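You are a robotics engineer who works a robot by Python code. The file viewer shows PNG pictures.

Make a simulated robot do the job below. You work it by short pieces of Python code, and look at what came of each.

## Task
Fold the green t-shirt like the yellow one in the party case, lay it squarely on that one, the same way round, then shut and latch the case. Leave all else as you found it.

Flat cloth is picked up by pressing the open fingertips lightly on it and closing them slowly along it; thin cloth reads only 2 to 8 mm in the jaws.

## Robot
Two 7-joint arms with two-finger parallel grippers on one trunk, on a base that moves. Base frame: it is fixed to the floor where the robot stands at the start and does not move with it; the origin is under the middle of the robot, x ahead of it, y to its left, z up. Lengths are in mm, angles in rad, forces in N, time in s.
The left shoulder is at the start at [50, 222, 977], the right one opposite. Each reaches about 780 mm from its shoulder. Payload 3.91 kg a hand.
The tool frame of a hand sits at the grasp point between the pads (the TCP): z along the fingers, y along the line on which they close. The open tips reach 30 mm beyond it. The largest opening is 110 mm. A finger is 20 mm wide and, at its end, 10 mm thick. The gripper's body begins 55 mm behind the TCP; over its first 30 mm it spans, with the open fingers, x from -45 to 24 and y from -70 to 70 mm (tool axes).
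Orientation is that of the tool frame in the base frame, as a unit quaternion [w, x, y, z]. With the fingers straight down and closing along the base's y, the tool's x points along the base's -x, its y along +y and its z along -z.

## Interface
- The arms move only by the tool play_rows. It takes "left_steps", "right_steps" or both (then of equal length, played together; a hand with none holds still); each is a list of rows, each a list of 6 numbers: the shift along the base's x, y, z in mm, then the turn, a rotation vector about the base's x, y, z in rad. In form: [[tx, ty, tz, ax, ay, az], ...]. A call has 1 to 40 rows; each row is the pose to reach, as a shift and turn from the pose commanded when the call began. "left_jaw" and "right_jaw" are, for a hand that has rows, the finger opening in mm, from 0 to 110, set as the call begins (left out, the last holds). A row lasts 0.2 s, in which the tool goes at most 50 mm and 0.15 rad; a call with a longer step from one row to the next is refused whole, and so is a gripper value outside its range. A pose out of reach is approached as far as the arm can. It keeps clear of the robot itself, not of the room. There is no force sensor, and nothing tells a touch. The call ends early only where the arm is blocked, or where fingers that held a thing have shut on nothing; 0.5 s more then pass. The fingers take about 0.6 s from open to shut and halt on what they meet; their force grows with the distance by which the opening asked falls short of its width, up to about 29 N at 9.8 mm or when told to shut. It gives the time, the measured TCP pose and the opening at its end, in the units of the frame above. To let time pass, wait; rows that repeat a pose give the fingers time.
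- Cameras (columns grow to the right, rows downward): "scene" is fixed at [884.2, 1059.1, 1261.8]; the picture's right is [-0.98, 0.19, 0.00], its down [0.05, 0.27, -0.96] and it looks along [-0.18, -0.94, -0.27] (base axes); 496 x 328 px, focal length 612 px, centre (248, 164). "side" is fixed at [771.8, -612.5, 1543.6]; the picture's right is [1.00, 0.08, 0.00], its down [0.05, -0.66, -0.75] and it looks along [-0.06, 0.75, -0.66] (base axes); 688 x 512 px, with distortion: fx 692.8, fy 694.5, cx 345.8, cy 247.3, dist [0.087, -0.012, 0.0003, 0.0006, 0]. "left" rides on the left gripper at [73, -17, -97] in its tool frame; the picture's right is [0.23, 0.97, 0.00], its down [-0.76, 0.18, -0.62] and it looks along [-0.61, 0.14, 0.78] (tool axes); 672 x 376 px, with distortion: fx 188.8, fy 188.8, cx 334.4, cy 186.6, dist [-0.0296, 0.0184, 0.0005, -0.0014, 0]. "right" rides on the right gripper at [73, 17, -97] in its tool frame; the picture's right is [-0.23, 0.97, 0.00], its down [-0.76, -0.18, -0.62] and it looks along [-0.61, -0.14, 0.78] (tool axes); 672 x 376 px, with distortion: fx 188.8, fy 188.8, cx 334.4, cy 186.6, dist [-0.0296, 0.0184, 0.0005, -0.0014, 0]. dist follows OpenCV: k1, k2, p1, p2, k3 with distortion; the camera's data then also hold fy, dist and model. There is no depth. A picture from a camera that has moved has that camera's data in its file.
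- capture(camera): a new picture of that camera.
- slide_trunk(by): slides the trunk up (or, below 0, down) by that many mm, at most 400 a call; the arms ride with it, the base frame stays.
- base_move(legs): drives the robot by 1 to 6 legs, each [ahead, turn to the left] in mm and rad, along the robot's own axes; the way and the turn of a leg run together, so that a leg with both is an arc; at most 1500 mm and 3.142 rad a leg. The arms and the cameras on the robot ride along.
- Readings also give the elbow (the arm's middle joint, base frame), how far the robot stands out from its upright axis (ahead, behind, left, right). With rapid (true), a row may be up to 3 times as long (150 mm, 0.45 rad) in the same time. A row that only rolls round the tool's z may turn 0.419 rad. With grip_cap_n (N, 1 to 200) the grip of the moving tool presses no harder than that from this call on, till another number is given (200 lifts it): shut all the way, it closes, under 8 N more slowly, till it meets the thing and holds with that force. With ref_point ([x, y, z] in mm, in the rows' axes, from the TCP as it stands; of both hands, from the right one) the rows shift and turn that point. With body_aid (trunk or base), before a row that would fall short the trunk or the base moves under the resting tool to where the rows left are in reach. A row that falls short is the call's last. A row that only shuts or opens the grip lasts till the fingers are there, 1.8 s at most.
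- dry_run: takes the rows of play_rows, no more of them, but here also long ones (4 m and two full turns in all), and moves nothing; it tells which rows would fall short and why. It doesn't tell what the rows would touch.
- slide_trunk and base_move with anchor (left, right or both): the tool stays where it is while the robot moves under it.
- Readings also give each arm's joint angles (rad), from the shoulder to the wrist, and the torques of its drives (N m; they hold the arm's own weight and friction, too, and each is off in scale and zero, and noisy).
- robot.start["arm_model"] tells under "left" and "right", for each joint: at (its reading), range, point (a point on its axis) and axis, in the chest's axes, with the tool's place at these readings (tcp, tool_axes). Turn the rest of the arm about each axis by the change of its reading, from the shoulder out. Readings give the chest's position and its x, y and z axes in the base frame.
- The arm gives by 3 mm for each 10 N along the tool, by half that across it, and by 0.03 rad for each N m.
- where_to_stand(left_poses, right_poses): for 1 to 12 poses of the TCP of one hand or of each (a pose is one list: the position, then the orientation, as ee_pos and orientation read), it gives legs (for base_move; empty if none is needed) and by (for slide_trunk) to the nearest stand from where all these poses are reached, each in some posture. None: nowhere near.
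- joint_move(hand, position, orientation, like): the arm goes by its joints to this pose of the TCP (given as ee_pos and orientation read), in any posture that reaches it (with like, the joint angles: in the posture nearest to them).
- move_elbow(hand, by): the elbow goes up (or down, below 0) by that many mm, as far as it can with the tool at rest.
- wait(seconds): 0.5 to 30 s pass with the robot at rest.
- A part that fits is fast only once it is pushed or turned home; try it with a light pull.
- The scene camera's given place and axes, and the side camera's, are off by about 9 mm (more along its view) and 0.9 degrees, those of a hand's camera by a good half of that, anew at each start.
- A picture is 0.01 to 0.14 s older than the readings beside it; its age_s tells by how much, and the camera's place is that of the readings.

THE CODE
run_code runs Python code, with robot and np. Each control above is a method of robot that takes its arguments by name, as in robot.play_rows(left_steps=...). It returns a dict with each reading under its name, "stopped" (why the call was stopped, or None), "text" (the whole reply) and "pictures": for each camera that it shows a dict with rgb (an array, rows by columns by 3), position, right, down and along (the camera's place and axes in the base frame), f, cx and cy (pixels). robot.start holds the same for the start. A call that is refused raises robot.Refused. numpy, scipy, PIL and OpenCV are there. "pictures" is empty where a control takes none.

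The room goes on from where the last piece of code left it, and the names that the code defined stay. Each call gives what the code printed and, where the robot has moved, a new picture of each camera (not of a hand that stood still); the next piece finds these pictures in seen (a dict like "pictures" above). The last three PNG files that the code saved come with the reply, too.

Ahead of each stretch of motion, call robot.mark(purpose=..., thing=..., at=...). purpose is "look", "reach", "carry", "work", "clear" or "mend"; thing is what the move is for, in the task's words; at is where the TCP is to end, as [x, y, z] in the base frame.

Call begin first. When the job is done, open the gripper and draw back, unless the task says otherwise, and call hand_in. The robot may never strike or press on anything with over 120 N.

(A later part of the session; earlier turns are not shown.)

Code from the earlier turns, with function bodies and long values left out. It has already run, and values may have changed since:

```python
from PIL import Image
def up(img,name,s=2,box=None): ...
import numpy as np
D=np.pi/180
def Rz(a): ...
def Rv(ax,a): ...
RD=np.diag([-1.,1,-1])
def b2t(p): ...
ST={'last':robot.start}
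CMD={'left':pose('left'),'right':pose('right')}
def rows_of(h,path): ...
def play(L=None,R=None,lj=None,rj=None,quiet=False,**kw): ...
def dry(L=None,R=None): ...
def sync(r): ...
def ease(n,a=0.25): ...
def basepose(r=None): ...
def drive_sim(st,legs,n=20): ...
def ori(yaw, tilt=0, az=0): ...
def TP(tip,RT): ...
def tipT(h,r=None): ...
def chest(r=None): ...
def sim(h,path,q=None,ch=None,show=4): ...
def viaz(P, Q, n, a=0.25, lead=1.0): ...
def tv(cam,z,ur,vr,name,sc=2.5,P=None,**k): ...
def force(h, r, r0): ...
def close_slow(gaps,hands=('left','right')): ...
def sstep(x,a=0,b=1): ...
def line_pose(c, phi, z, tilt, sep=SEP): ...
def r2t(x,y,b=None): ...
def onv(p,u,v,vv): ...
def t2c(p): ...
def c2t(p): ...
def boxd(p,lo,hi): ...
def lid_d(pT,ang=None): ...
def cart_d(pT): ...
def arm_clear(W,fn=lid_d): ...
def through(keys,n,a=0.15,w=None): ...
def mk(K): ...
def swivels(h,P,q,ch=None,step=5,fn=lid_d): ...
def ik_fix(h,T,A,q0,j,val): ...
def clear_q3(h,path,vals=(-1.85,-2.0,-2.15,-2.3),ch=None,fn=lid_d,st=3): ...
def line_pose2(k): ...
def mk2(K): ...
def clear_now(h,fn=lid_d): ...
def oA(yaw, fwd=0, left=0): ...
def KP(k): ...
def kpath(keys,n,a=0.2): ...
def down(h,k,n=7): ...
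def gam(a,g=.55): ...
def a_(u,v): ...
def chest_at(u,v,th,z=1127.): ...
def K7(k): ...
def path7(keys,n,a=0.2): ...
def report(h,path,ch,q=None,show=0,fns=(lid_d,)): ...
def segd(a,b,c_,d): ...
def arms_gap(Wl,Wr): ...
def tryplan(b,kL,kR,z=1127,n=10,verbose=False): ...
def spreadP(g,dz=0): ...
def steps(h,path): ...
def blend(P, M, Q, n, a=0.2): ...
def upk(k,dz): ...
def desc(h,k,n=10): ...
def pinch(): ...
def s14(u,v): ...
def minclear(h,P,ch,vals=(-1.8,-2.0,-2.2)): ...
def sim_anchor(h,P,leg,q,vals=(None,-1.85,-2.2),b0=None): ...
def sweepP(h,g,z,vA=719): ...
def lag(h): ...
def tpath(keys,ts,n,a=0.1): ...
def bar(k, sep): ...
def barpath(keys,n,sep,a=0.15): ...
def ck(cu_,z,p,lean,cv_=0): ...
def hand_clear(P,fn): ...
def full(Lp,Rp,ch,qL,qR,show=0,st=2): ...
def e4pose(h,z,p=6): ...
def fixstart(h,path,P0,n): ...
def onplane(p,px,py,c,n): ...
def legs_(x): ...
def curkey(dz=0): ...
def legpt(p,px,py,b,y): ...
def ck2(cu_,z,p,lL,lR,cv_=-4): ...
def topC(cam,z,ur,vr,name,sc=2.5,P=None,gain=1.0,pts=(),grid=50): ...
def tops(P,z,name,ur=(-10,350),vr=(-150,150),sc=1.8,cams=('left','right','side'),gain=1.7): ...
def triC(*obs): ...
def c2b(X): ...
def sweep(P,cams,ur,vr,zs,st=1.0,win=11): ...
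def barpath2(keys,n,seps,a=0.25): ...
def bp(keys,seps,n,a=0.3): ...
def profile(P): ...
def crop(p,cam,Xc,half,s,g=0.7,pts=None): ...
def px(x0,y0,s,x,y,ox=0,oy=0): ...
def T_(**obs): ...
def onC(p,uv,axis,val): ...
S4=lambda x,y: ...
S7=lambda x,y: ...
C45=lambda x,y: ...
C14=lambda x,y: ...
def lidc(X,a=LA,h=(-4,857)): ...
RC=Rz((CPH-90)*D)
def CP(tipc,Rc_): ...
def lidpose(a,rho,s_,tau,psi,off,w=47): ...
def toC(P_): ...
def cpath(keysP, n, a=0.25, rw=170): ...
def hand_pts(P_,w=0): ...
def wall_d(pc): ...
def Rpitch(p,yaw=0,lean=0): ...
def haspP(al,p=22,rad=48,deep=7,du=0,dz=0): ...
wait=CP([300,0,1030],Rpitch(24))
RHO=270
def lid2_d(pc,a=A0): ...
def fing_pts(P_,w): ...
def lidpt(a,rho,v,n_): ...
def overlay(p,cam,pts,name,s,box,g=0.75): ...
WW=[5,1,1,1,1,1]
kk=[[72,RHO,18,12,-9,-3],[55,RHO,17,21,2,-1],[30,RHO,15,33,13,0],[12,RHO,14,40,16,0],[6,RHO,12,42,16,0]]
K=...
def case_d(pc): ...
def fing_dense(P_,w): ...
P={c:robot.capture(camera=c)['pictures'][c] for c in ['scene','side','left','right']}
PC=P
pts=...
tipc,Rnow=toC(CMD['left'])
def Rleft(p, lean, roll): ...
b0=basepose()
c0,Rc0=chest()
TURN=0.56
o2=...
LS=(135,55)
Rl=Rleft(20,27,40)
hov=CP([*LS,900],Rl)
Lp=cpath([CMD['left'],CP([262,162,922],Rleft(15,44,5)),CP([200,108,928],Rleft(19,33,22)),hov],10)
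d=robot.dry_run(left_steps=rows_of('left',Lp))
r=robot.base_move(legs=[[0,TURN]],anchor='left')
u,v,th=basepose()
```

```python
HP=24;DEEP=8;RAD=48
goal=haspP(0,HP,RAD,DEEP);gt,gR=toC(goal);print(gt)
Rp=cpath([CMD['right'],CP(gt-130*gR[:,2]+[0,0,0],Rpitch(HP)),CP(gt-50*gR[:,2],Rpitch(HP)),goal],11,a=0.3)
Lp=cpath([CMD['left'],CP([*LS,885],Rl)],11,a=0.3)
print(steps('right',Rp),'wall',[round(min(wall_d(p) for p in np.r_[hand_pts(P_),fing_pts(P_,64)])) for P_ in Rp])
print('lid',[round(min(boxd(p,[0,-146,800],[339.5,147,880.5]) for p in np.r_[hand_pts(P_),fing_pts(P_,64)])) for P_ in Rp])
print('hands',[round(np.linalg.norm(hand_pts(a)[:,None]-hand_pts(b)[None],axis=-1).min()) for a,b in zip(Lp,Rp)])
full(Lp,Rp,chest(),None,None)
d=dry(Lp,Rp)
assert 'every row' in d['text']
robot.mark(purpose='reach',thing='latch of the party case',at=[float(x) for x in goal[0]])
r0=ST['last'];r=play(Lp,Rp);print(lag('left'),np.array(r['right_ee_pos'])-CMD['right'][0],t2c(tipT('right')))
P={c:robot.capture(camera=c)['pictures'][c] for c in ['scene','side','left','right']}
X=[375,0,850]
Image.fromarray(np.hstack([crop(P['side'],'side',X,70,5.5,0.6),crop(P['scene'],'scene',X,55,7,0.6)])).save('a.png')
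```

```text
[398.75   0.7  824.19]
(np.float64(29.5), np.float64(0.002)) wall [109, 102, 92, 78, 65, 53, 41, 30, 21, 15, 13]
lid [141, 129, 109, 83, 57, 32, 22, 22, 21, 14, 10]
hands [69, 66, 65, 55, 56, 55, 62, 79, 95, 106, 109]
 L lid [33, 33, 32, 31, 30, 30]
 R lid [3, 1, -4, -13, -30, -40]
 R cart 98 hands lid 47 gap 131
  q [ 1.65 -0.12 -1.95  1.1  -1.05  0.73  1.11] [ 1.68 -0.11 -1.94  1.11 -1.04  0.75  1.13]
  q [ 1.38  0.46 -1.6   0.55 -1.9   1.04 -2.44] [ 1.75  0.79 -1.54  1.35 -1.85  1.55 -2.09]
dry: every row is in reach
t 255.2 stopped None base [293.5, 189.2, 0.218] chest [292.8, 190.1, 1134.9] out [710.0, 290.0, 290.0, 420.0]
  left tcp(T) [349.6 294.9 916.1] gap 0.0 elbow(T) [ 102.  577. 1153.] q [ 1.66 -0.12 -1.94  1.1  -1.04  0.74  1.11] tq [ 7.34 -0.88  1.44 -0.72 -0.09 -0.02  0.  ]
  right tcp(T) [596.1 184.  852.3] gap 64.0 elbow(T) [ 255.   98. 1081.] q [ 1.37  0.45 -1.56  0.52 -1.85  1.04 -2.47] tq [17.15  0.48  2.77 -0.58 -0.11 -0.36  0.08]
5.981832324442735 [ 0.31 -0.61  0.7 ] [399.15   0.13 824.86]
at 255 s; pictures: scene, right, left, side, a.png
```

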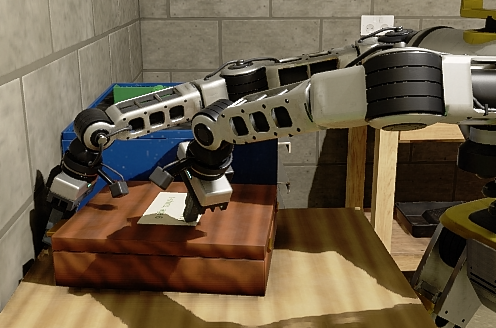

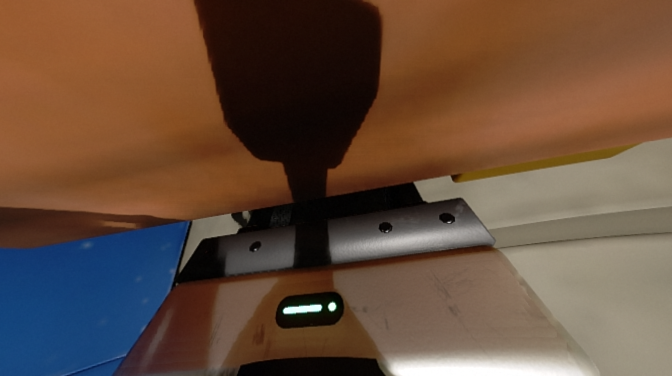

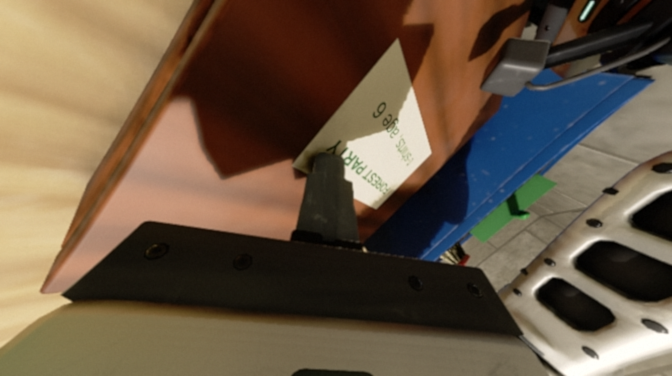

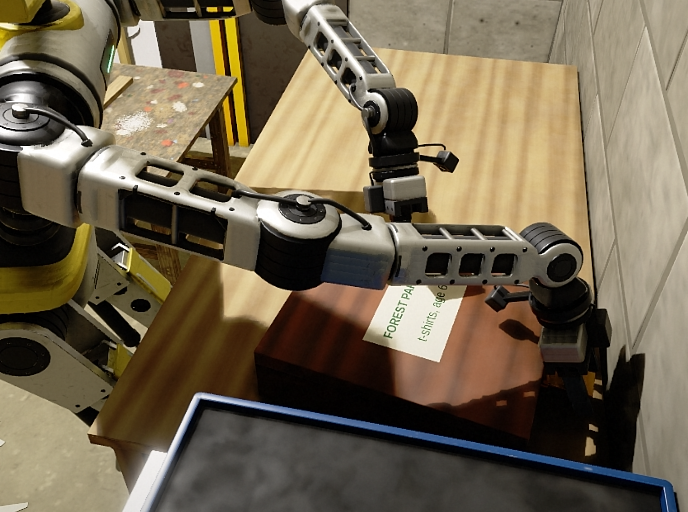

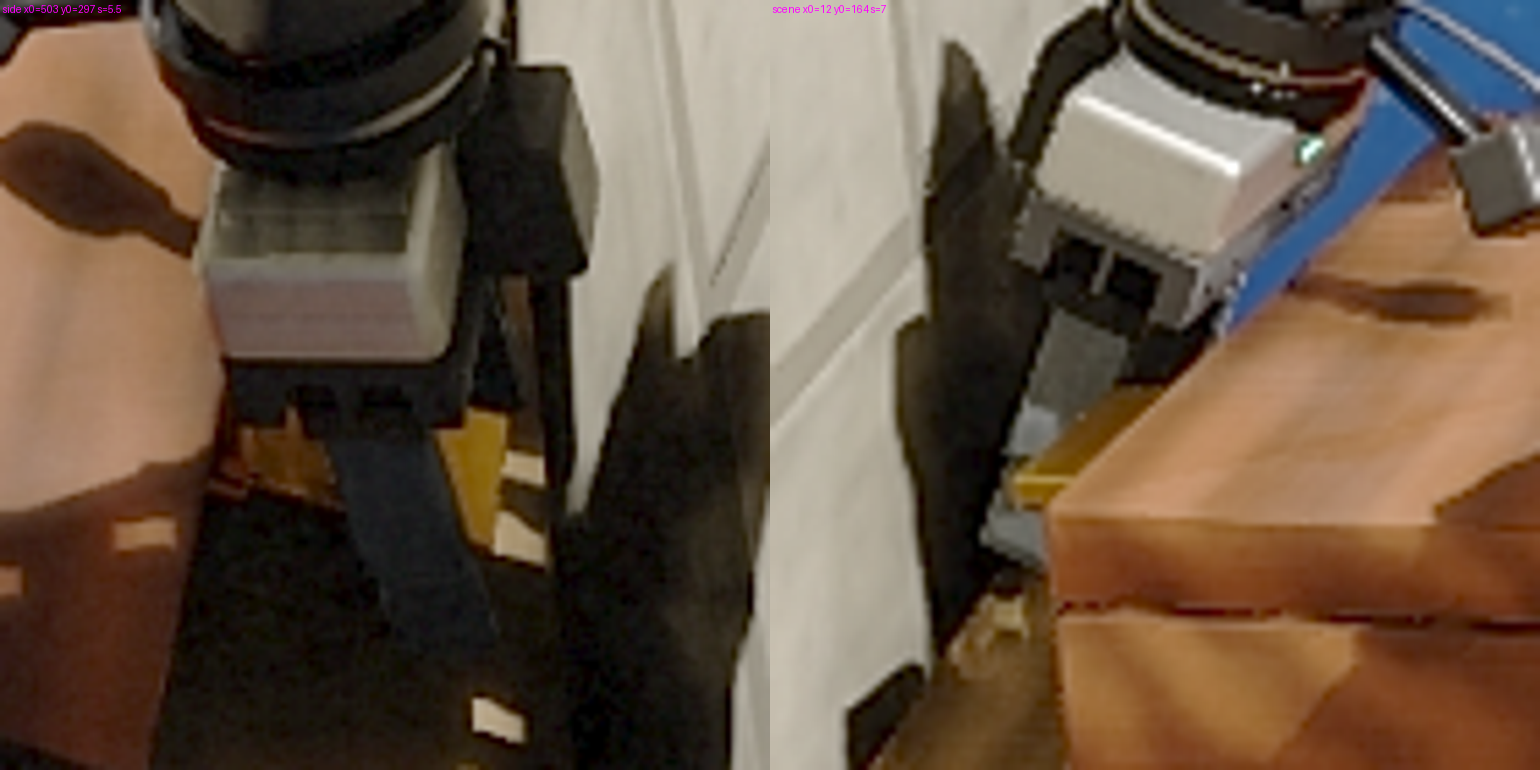

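```python
robot.mark(purpose='work',thing='latch of the party case',at=[float(x) for x in haspP(90,HP,RAD,DEEP)[0]])
r=play(None,[CMD['right']],rj=0,grip_cap_n=6,quiet=True);print(r['t'],r['right_finger_gap'],t2c(tipT('right')))
PIN2=np.array([347.5,0.7,837.5]);g0=toC(CMD['right'])[0];R24=Rpitch(HP)
piv0=g0-R24[:,2]*(833.5-g0[2])/np.cos(HP*D);print(piv0-PIN2)
def hasp2(al,p=HP,dr=0,du=0,dz=0):
    d=piv0-PIN2;a=al*D;rr=np.array([[np.cos(a),0,-np.sin(a)],[0,1,0],[np.sin(a),0,np.cos(a)]]);R_=Rpitch(p)
    c=PIN2+rr@(d+[dr,0,0]);return CP(c+np.linalg.norm(g0-piv0)*R_[:,2]+[du,0,dz],R_)
if 34<r['right_finger_gap']<44:
    Rp=[hasp2(68*s_,HP-7*s_,-1.0*s_) for s_ in ease(10,0.25)]
    print(steps('right',Rp),[round(q[3],2) for q,W in sim('right',Rp,show=0)])
    r=play(None,Rp);print(t2c(tipT('right')),toC(CMD['right'])[0])
P={c:robot.capture(camera=c)['pictures'][c] for c in ['scene','side','left','right']}
X=[360,0,865]
Image.fromarray(np.hstack([crop(P['side'],'side',X,50,7.7,0.55),crop(P['scene'],'scene',X,35,11,0.6)])).save('a.png')
```

```text
257.6 39.9 [399.     1.55 824.37]
[47.11  0.   -4.  ]
(np.float64(7.4), np.float64(0.016)) [np.float64(0.52), np.float64(0.51), np.float64(0.5), np.float64(0.51), np.float64(0.53), np.float64(0.56), np.float64(0.6), np.float64(0.64), np.float64(0.67), np.float64(0.67)]
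t 260.3 stopped None base [293.5, 189.2, 0.218] chest [293.0, 190.2, 1134.8] out [680.0, 290.0, 290.0, 410.0]
  left tcp(T) [349.8 294.8 916.2] gap 0.0 elbow(T) [ 101.  577. 1153.] q [ 1.66 -0.12 -1.94  1.1  -1.04  0.74  1.11] tq [ 7.13 -0.92  1.39 -1.09 -0.13  0.01 -0.01]
  right tcp(T) [572.2 189.  897.4] gap 39.9 elbow(T) [ 257.   76. 1106.] q [ 1.46  0.53 -1.54  0.68 -1.8   1.25 -2.44] tq [18.63  2.52  3.44 -2.06 -0.84 -0.02  0.06]
[371.54   1.28 868.74] [371.46   0.7  869.01]
at 260 s; pictures: scene, right, side, a.png
```

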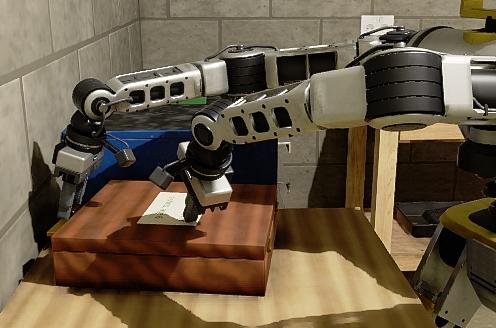

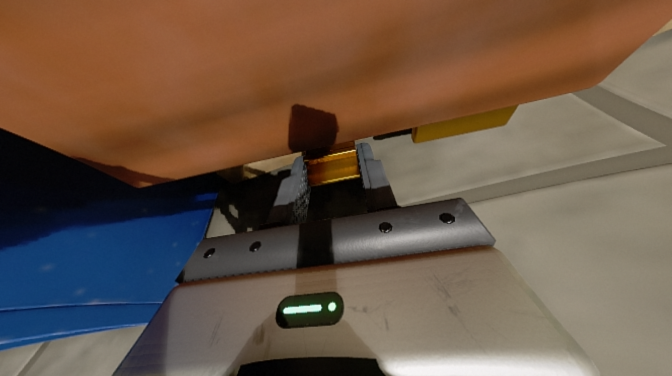

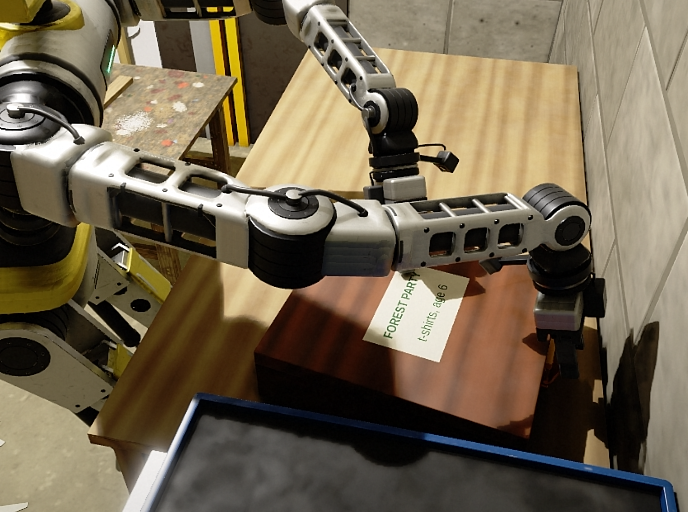

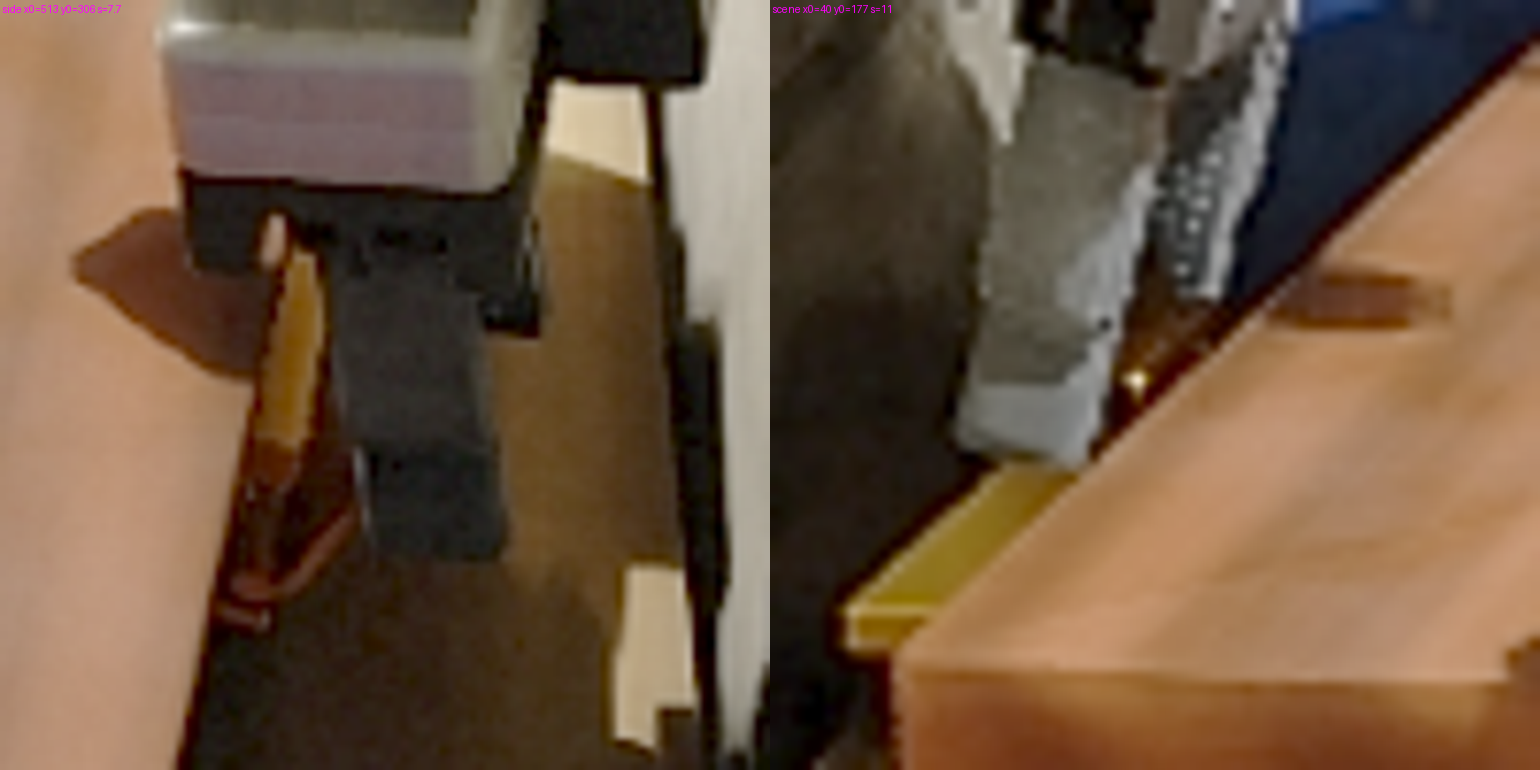

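```python
def hpt(al,r_,n_,v_):
    a=al*D;return PIN2+r_*np.array([np.cos(a),0,np.sin(a)])+n_*np.array([-np.sin(a),0,np.cos(a)])+[0,v_,0]
pts=[hpt(68,r_,n_,v_) for v_ in(-20,20) for r_,n_ in((57,-3),(38,6),(38,-3))]
overlay(P['right'],'right',pts,'a.png',10,(280,120,400,220),0.7)
pts=[hpt(68,r_,n_,-20) for r_,n_ in((57,-3),(38,6),(38,-3),(20,-3),(4,-3))]
overlay(P['side'],'side',pts,'b.png',14,(525,320,605,400),0.45)
PA=P
```

```text
at 260 s; pictures: a.png, b.png
```

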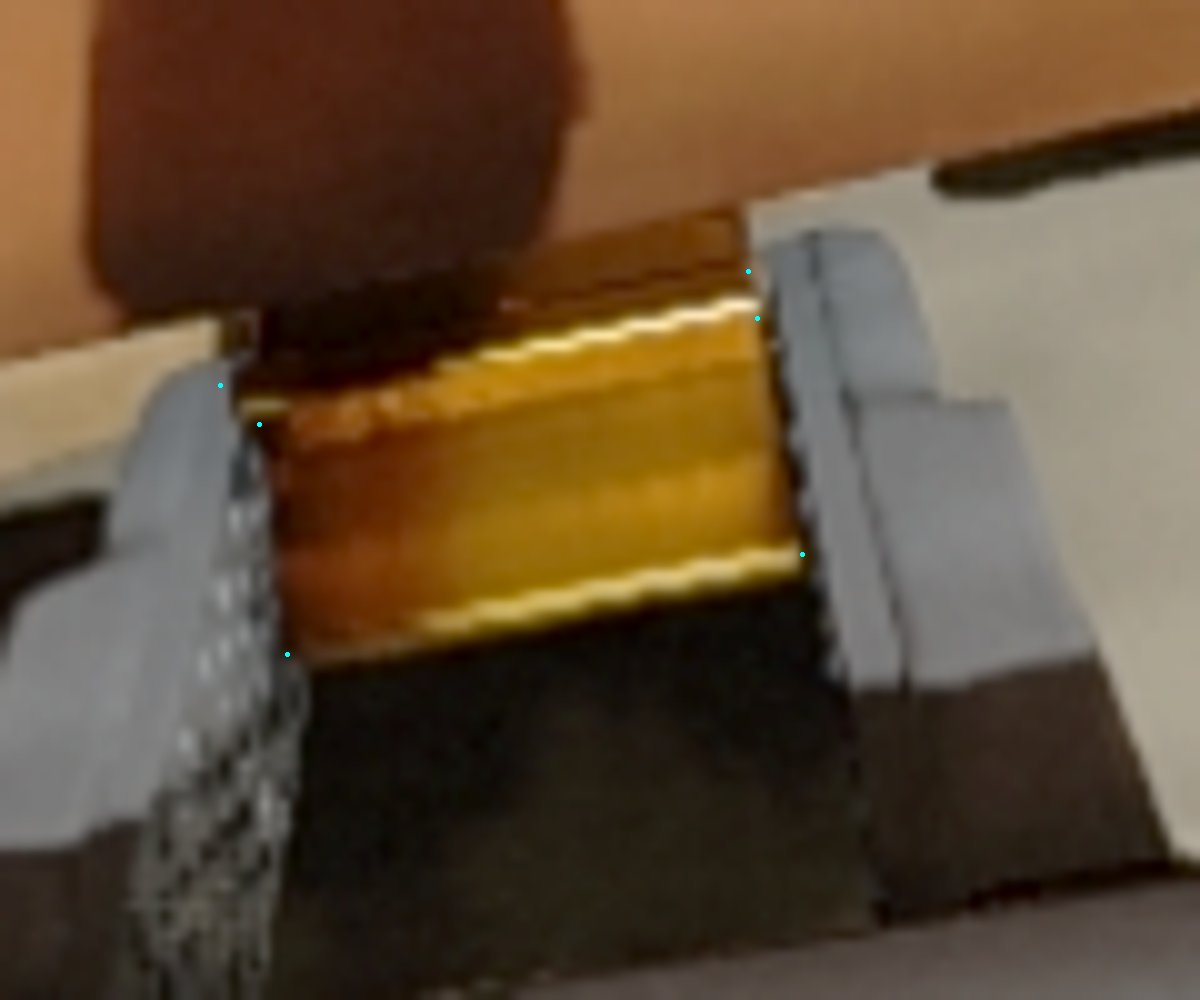

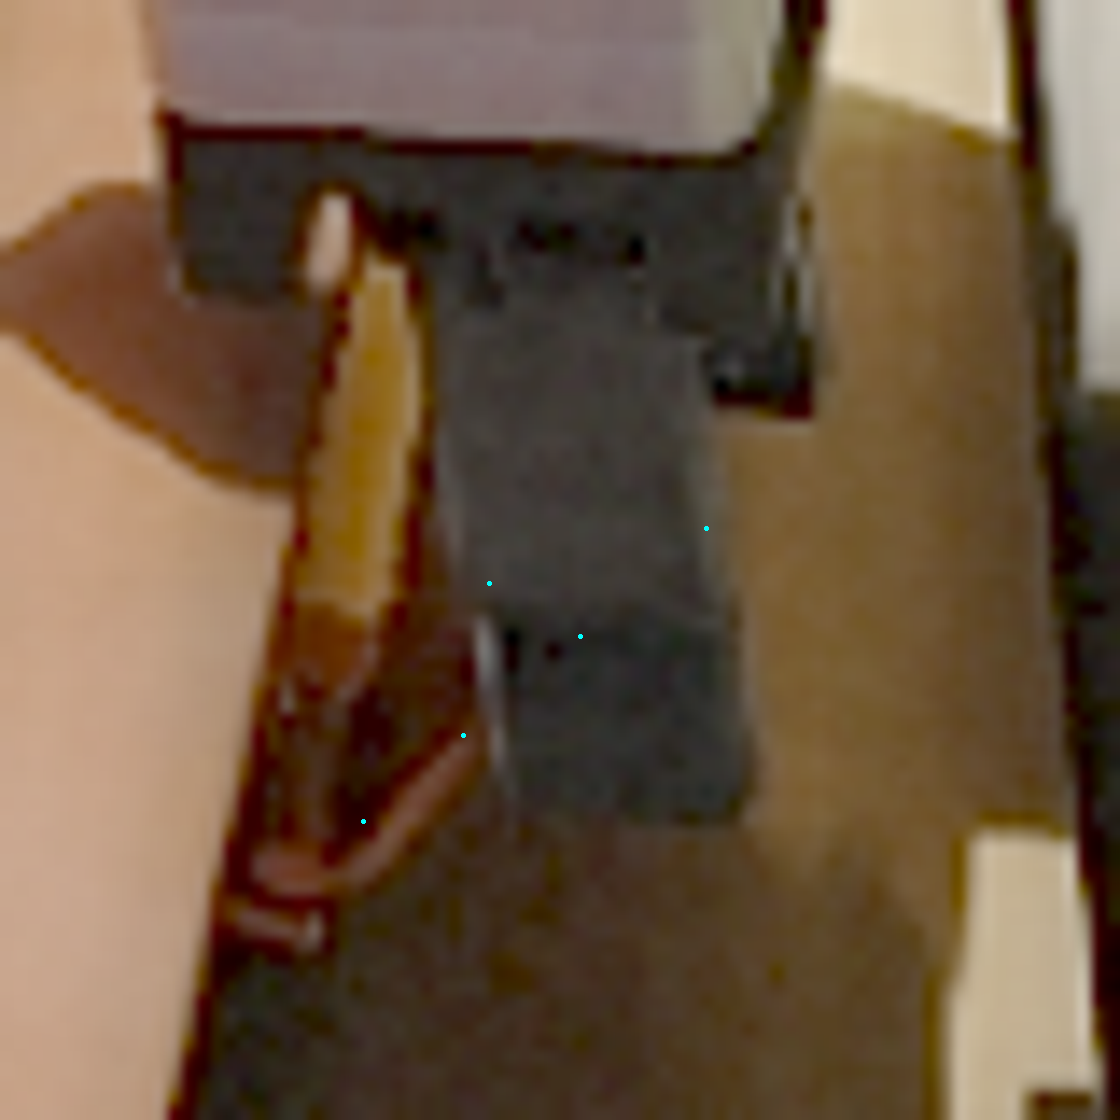

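```python
Lp=[CP([*LS,z],Rl) for z in (882,879,877,877)];
r=play(Lp,[CMD['right']]*4,rj=0,grip_cap_n=200,quiet=True);print(r['t'],r['right_finger_gap'],lag('left'),force('left',r,r0),t2c(tipT('right')))
r1=r
Rp=[hasp2(a_,17,-1.0) for a_ in (70,73.5,77,80.5,84,87,89.5,91)]
r=play(None,Rp);print(t2c(tipT('right')),toC(CMD['right'])[0],'force',RC.T@force('right',r,r1),'left',t2c(tipT('left')))
P={c:robot.capture(camera=c)['pictures'][c] for c in ['scene','side','left','right']}
pts=[hpt(90,r_,n_,v_) for v_ in(-20,20) for r_,n_ in((57,-3),(38,6),(38,-3))]+[[339.5,v_,882] for v_ in(-60,-40,40,60)]
overlay(P['right'],'right',pts,'a.png',7,(250,100,430,230),0.7)
pts=[hpt(90,r_,n_,-20) for r_,n_ in((57,-3),(38,6),(38,-3),(20,-3),(4,-3))]+[lidpt(0,343,v_,24) for v_ in (-146,-100,-70)]
overlay(P['side'],'side',pts,'b.png',9,(500,310,620,450),0.45)
```

```text
261.1 39.9 12.581832324442757 [-2.45  1.38 18.35] [371.47   1.36 868.76]
t 263.0 stopped None base [293.6, 189.2, 0.218] chest [293.6, 190.1, 1134.9] out [670.0, 290.0, 290.0, 430.0]
  left tcp(T) [349.1 294.2 914.5] gap 0.0 elbow(T) [ 101.  578. 1151.] q [ 1.65 -0.11 -1.94  1.1  -1.04  0.73  1.1 ] tq [ 3.98 -0.07 -2.64 -1.55 -0.98  0.15  0.01]
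  right tcp(T) [560.4 188.4 900.5] gap 39.9 elbow(T) [ 254.   53. 1108.] q [ 1.47  0.61 -1.56  0.85 -1.83  1.25 -2.33] tq [17.07  0.3   3.82  2.44  1.37  2.53  0.03]
[360.44  -1.27 872.  ] [353.67   0.7  873.93] force [19.48  1.19 -4.25] left [134.74  55.57 889.56]
at 263 s; pictures: scene, right, side, a.png, b.png
```

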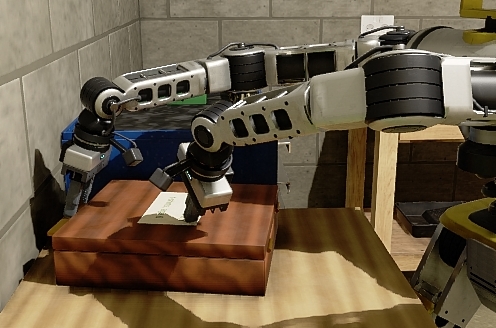

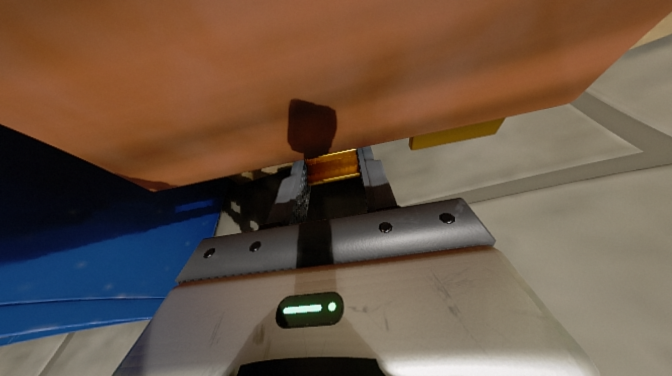

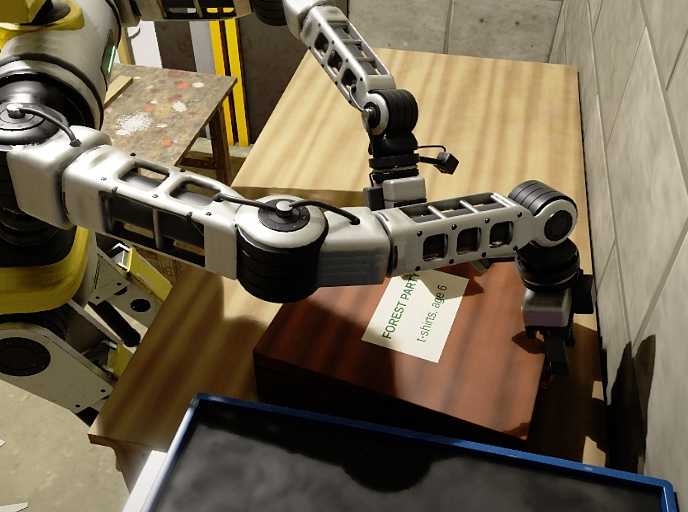

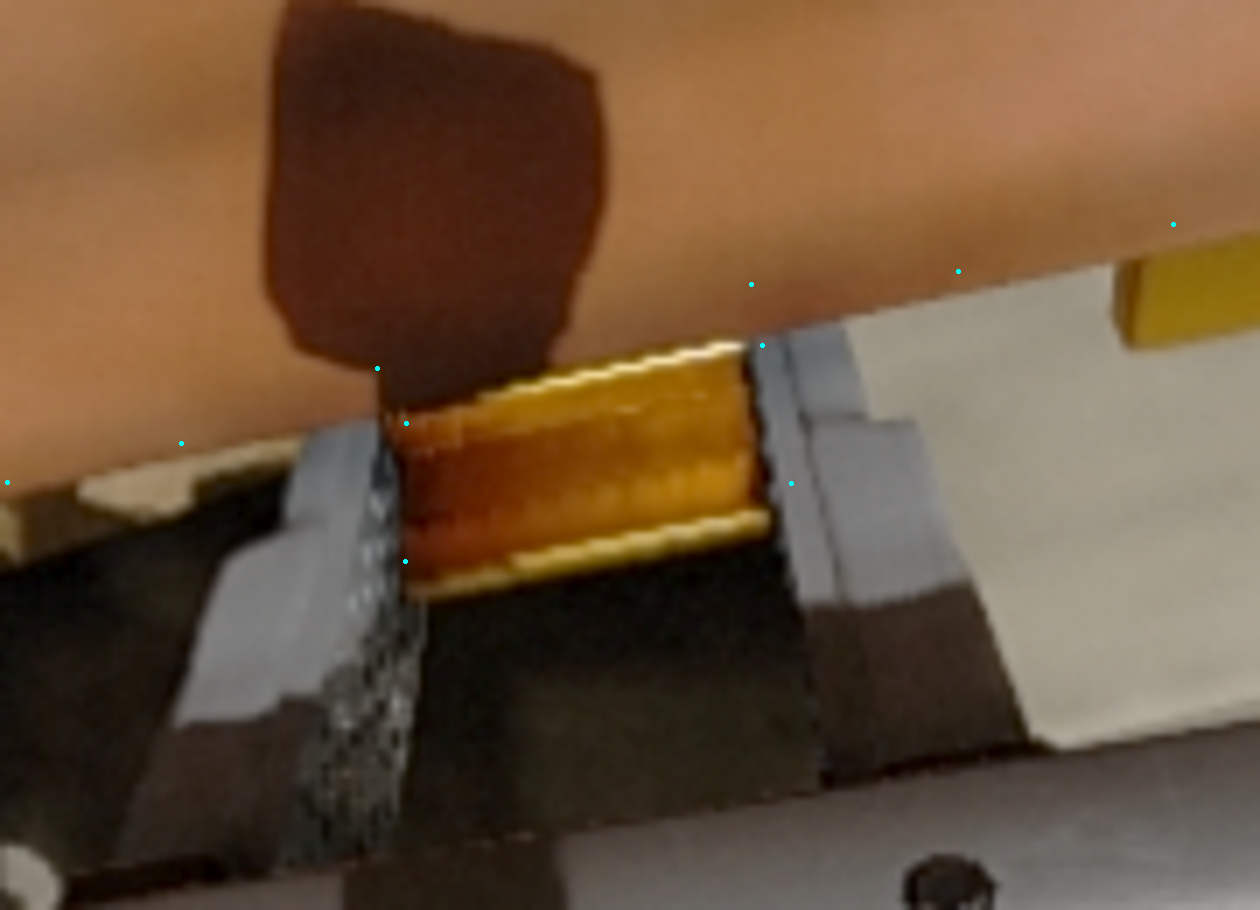

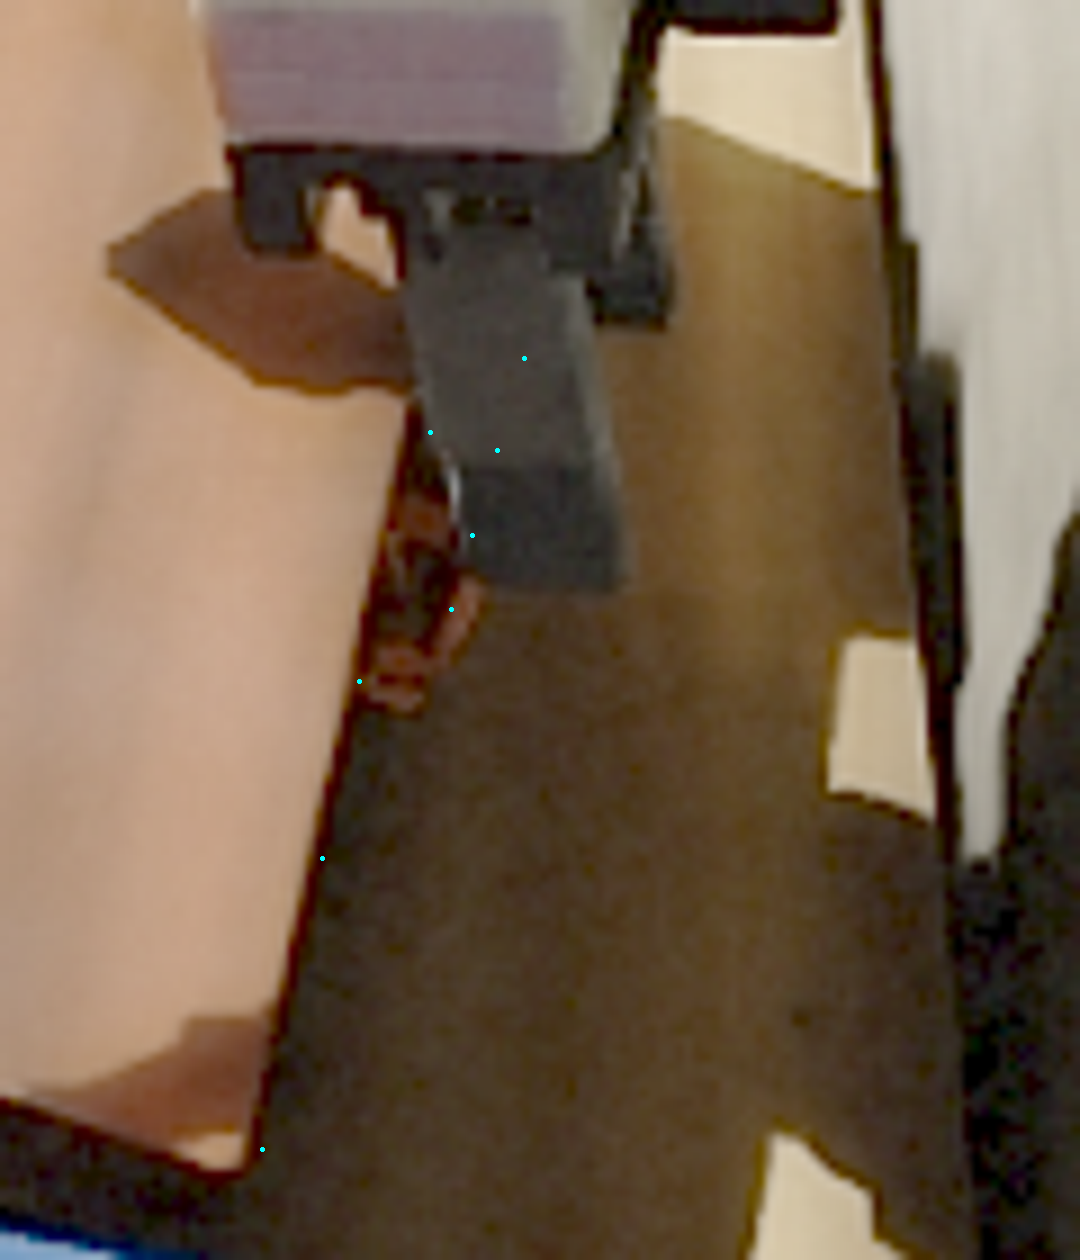

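```python
base_tip,base_R=toC(CMD['right']);prev=t2c(tipT('right'))
for i in range(1,6):
    Rp=[CP(base_tip+[-3.2*(i-1+f),0,0],base_R) for f in (0.5,1)]
    Lp=[CP([*LS,max(870,877-3.5*(i-1+f))],Rl) for f in (0.5,1)]
    r=play(Lp,Rp,quiet=True);now=t2c(tipT('right'));F=RC.T@force('right',r,r1)
    print(i,r['t'],'tip',now,'cmd',toC(CMD['right'])[0],'F',F.round(1),'gap',r['right_finger_gap'],'left',t2c(tipT('left')),(RC.T@force('left',r,r0)).round(1))
    if r['stopped'] or now[0]<354.5 or prev[0]-now[0]>3.6 or F[0]>48: break
    prev=now
P={c:robot.capture(camera=c)['pictures'][c] for c in ['scene','side','left','right']}
pts=[hpt(90,r_,n_,v_) for v_ in(-20,20) for r_,n_ in((57,-3),(38,6),(38,-3))]+[[339.5,v_,882] for v_ in(-60,-40,40,60)]
overlay(P['right'],'right',pts,'a.png',7,(250,100,430,230),0.7)
pts=[hpt(90,r_,n_,-20) for r_,n_ in((57,-3),(38,6),(38,-3),(20,-3),(4,-3))]+[lidpt(0,343,v_,24) for v_ in (-146,-100,-70)]
overlay(P['side'],'side',pts,'b.png',9,(500,310,620,450),0.45)
```

```text
1 263.8 tip [358.53  -2.83 872.37] cmd [350.47   0.7  873.93] F [23.1 -1.2 -3.6] gap 39.9 left [134.35  54.93 888.93] [-8.7  1.3 25.2]
2 264.5 tip [357.63  -4.37 872.61] cmd [347.27   0.7  873.93] F [29.1 -2.3 -3.2] gap 39.9 left [134.82  54.24 888.9 ] [-8.9  0.9 30.3]
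3 265.2 tip [356.56  -6.16 872.77] cmd [344.07   0.7  873.93] F [32.4 -4.5 -3.3] gap 39.9 left [134.61  53.55 888.9 ] [-9.1  0.3 30.2]
4 266.0 tip [354.8   -7.95 873.12] cmd [340.87   0.7  873.93] F [33.8 -6.7 -2.7] gap 39.9 left [134.3   52.97 888.93] [-13.3   0.4  31.9]
5 266.8 tip [353.15  -8.7  873.46] cmd [337.67   0.7  873.93] F [39.6 -7.4 -2.1] gap 39.9 left [134.41  53.01 888.93] [-11.9  -0.   31.1]
at 267 s; pictures: scene, right, side, a.png, b.png
```

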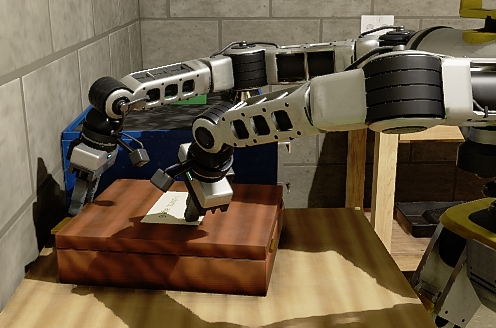

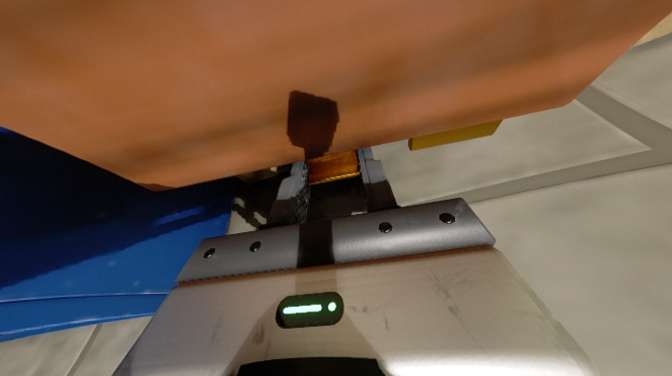

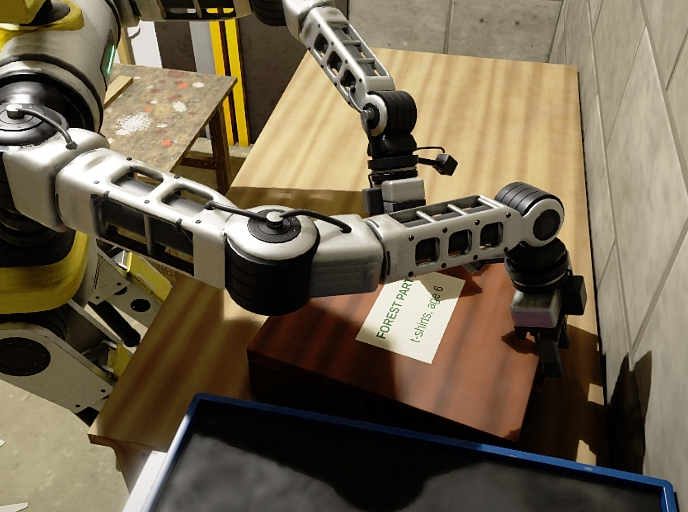

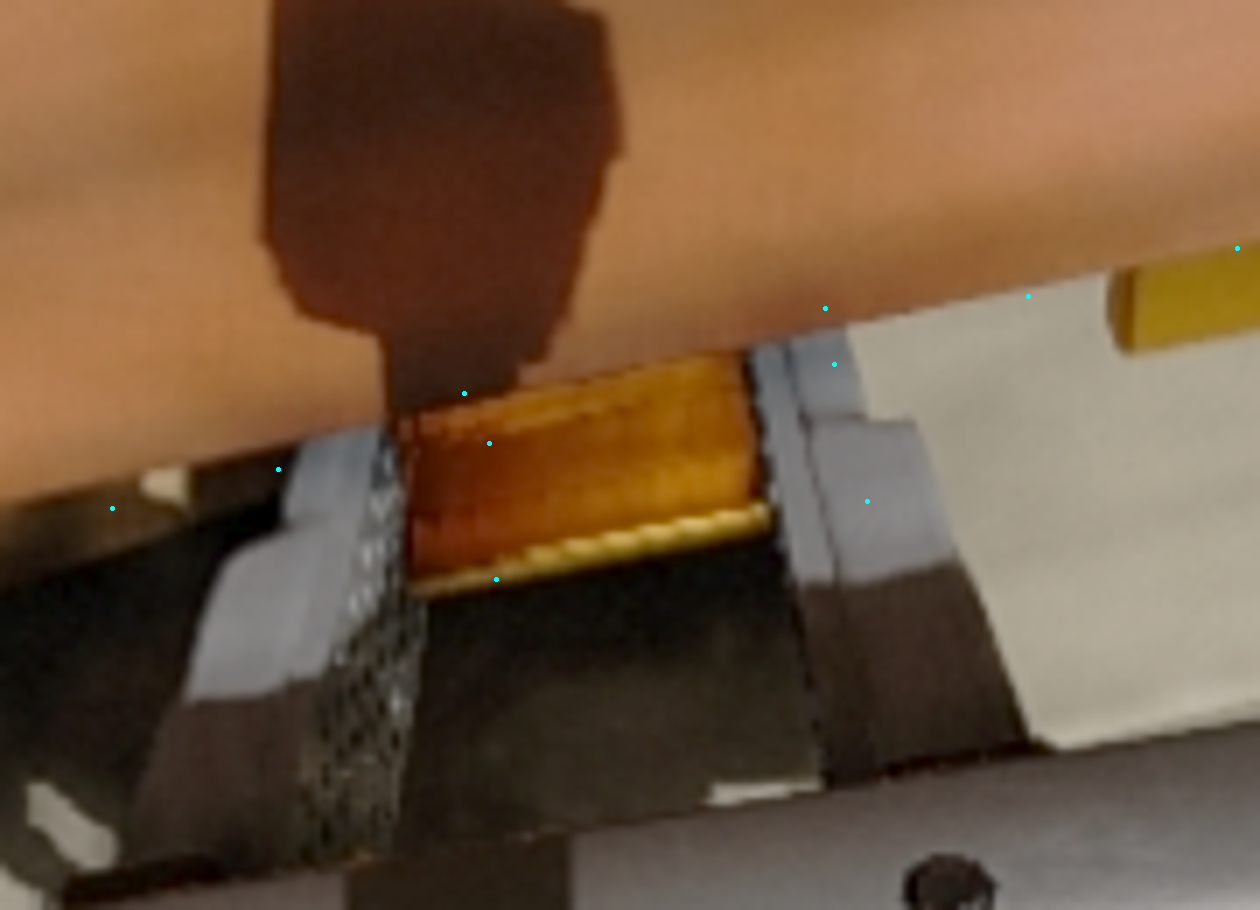

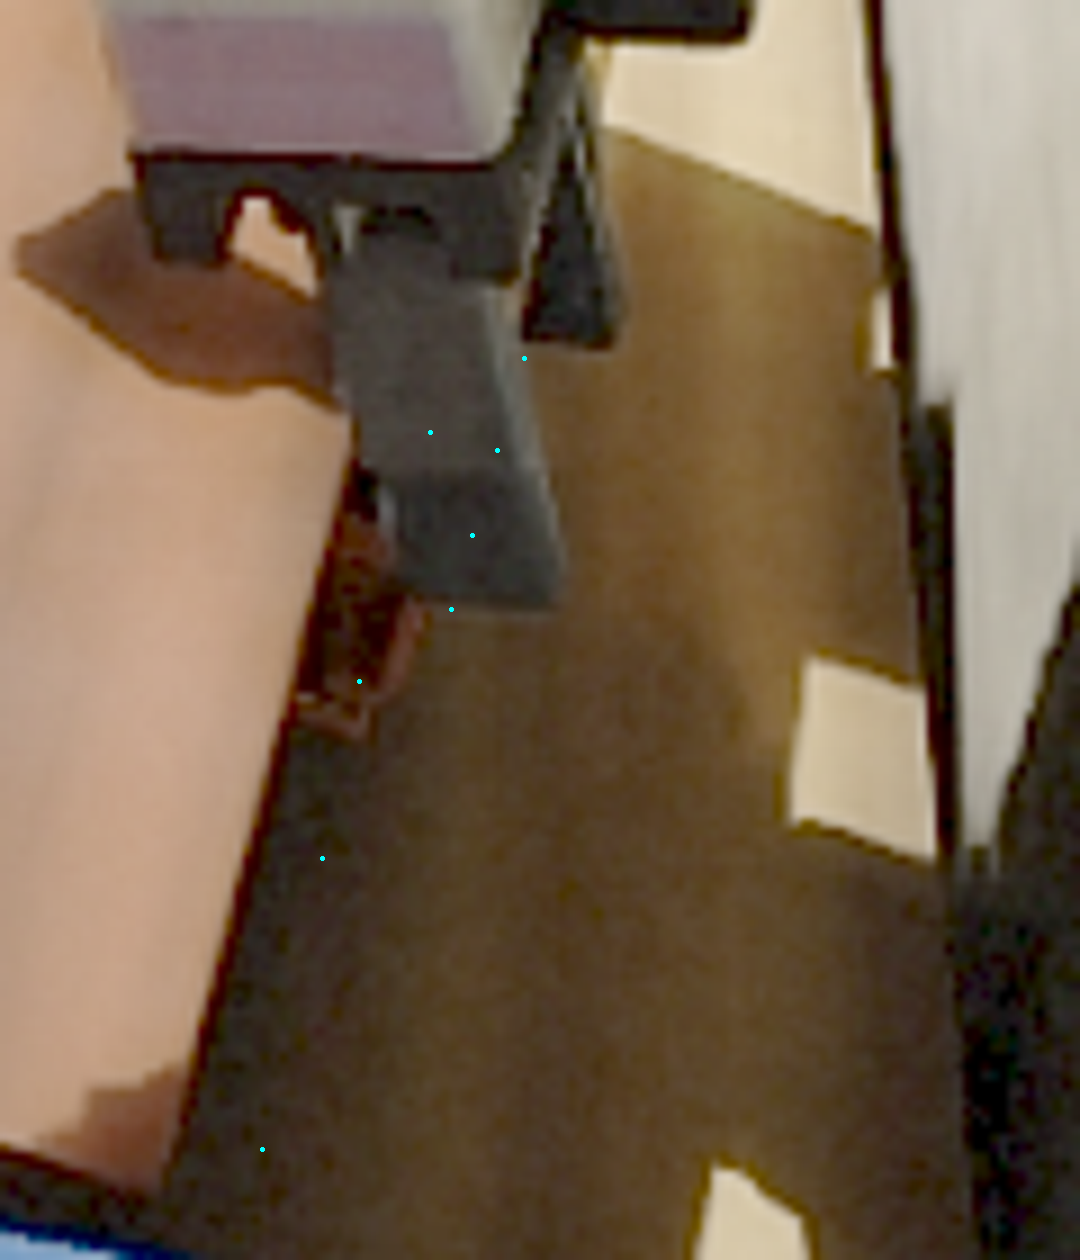

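```python
PB=P
def enh(p,box,s,lo,hi,g=0.7):
    a=np.asarray(p['rgb']).astype(float)[box[1]:box[3],box[0]:box[2]]
    a=np.clip((a-lo)/(hi-lo),0,1)**g*255
    return np.array(Image.fromarray(a.astype(np.uint8)).resize((int(a.shape[1]*s),int(a.shape[0]*s)),Image.LANCZOS))
box=(522,335,572,400)
Image.fromarray(np.hstack([enh(PC['side'],box,11,0,160,0.6),enh(PA['side'],box,11,0,110,0.6),enh(PB['side'],box,11,0,70,0.7)])).save('a.png')
box=(40,185,110,260)
Image.fromarray(np.hstack([enh(PA['scene'],box,11,0,220,0.7),enh(PB['scene'],box,11,0,220,0.7)])).save('b.png')
up(gam(PB['side']['rgb'],0.6),'c.png',3.5,(230,200,640,480))
```

```text
at 267 s; pictures: a.png, b.png, c.png
```

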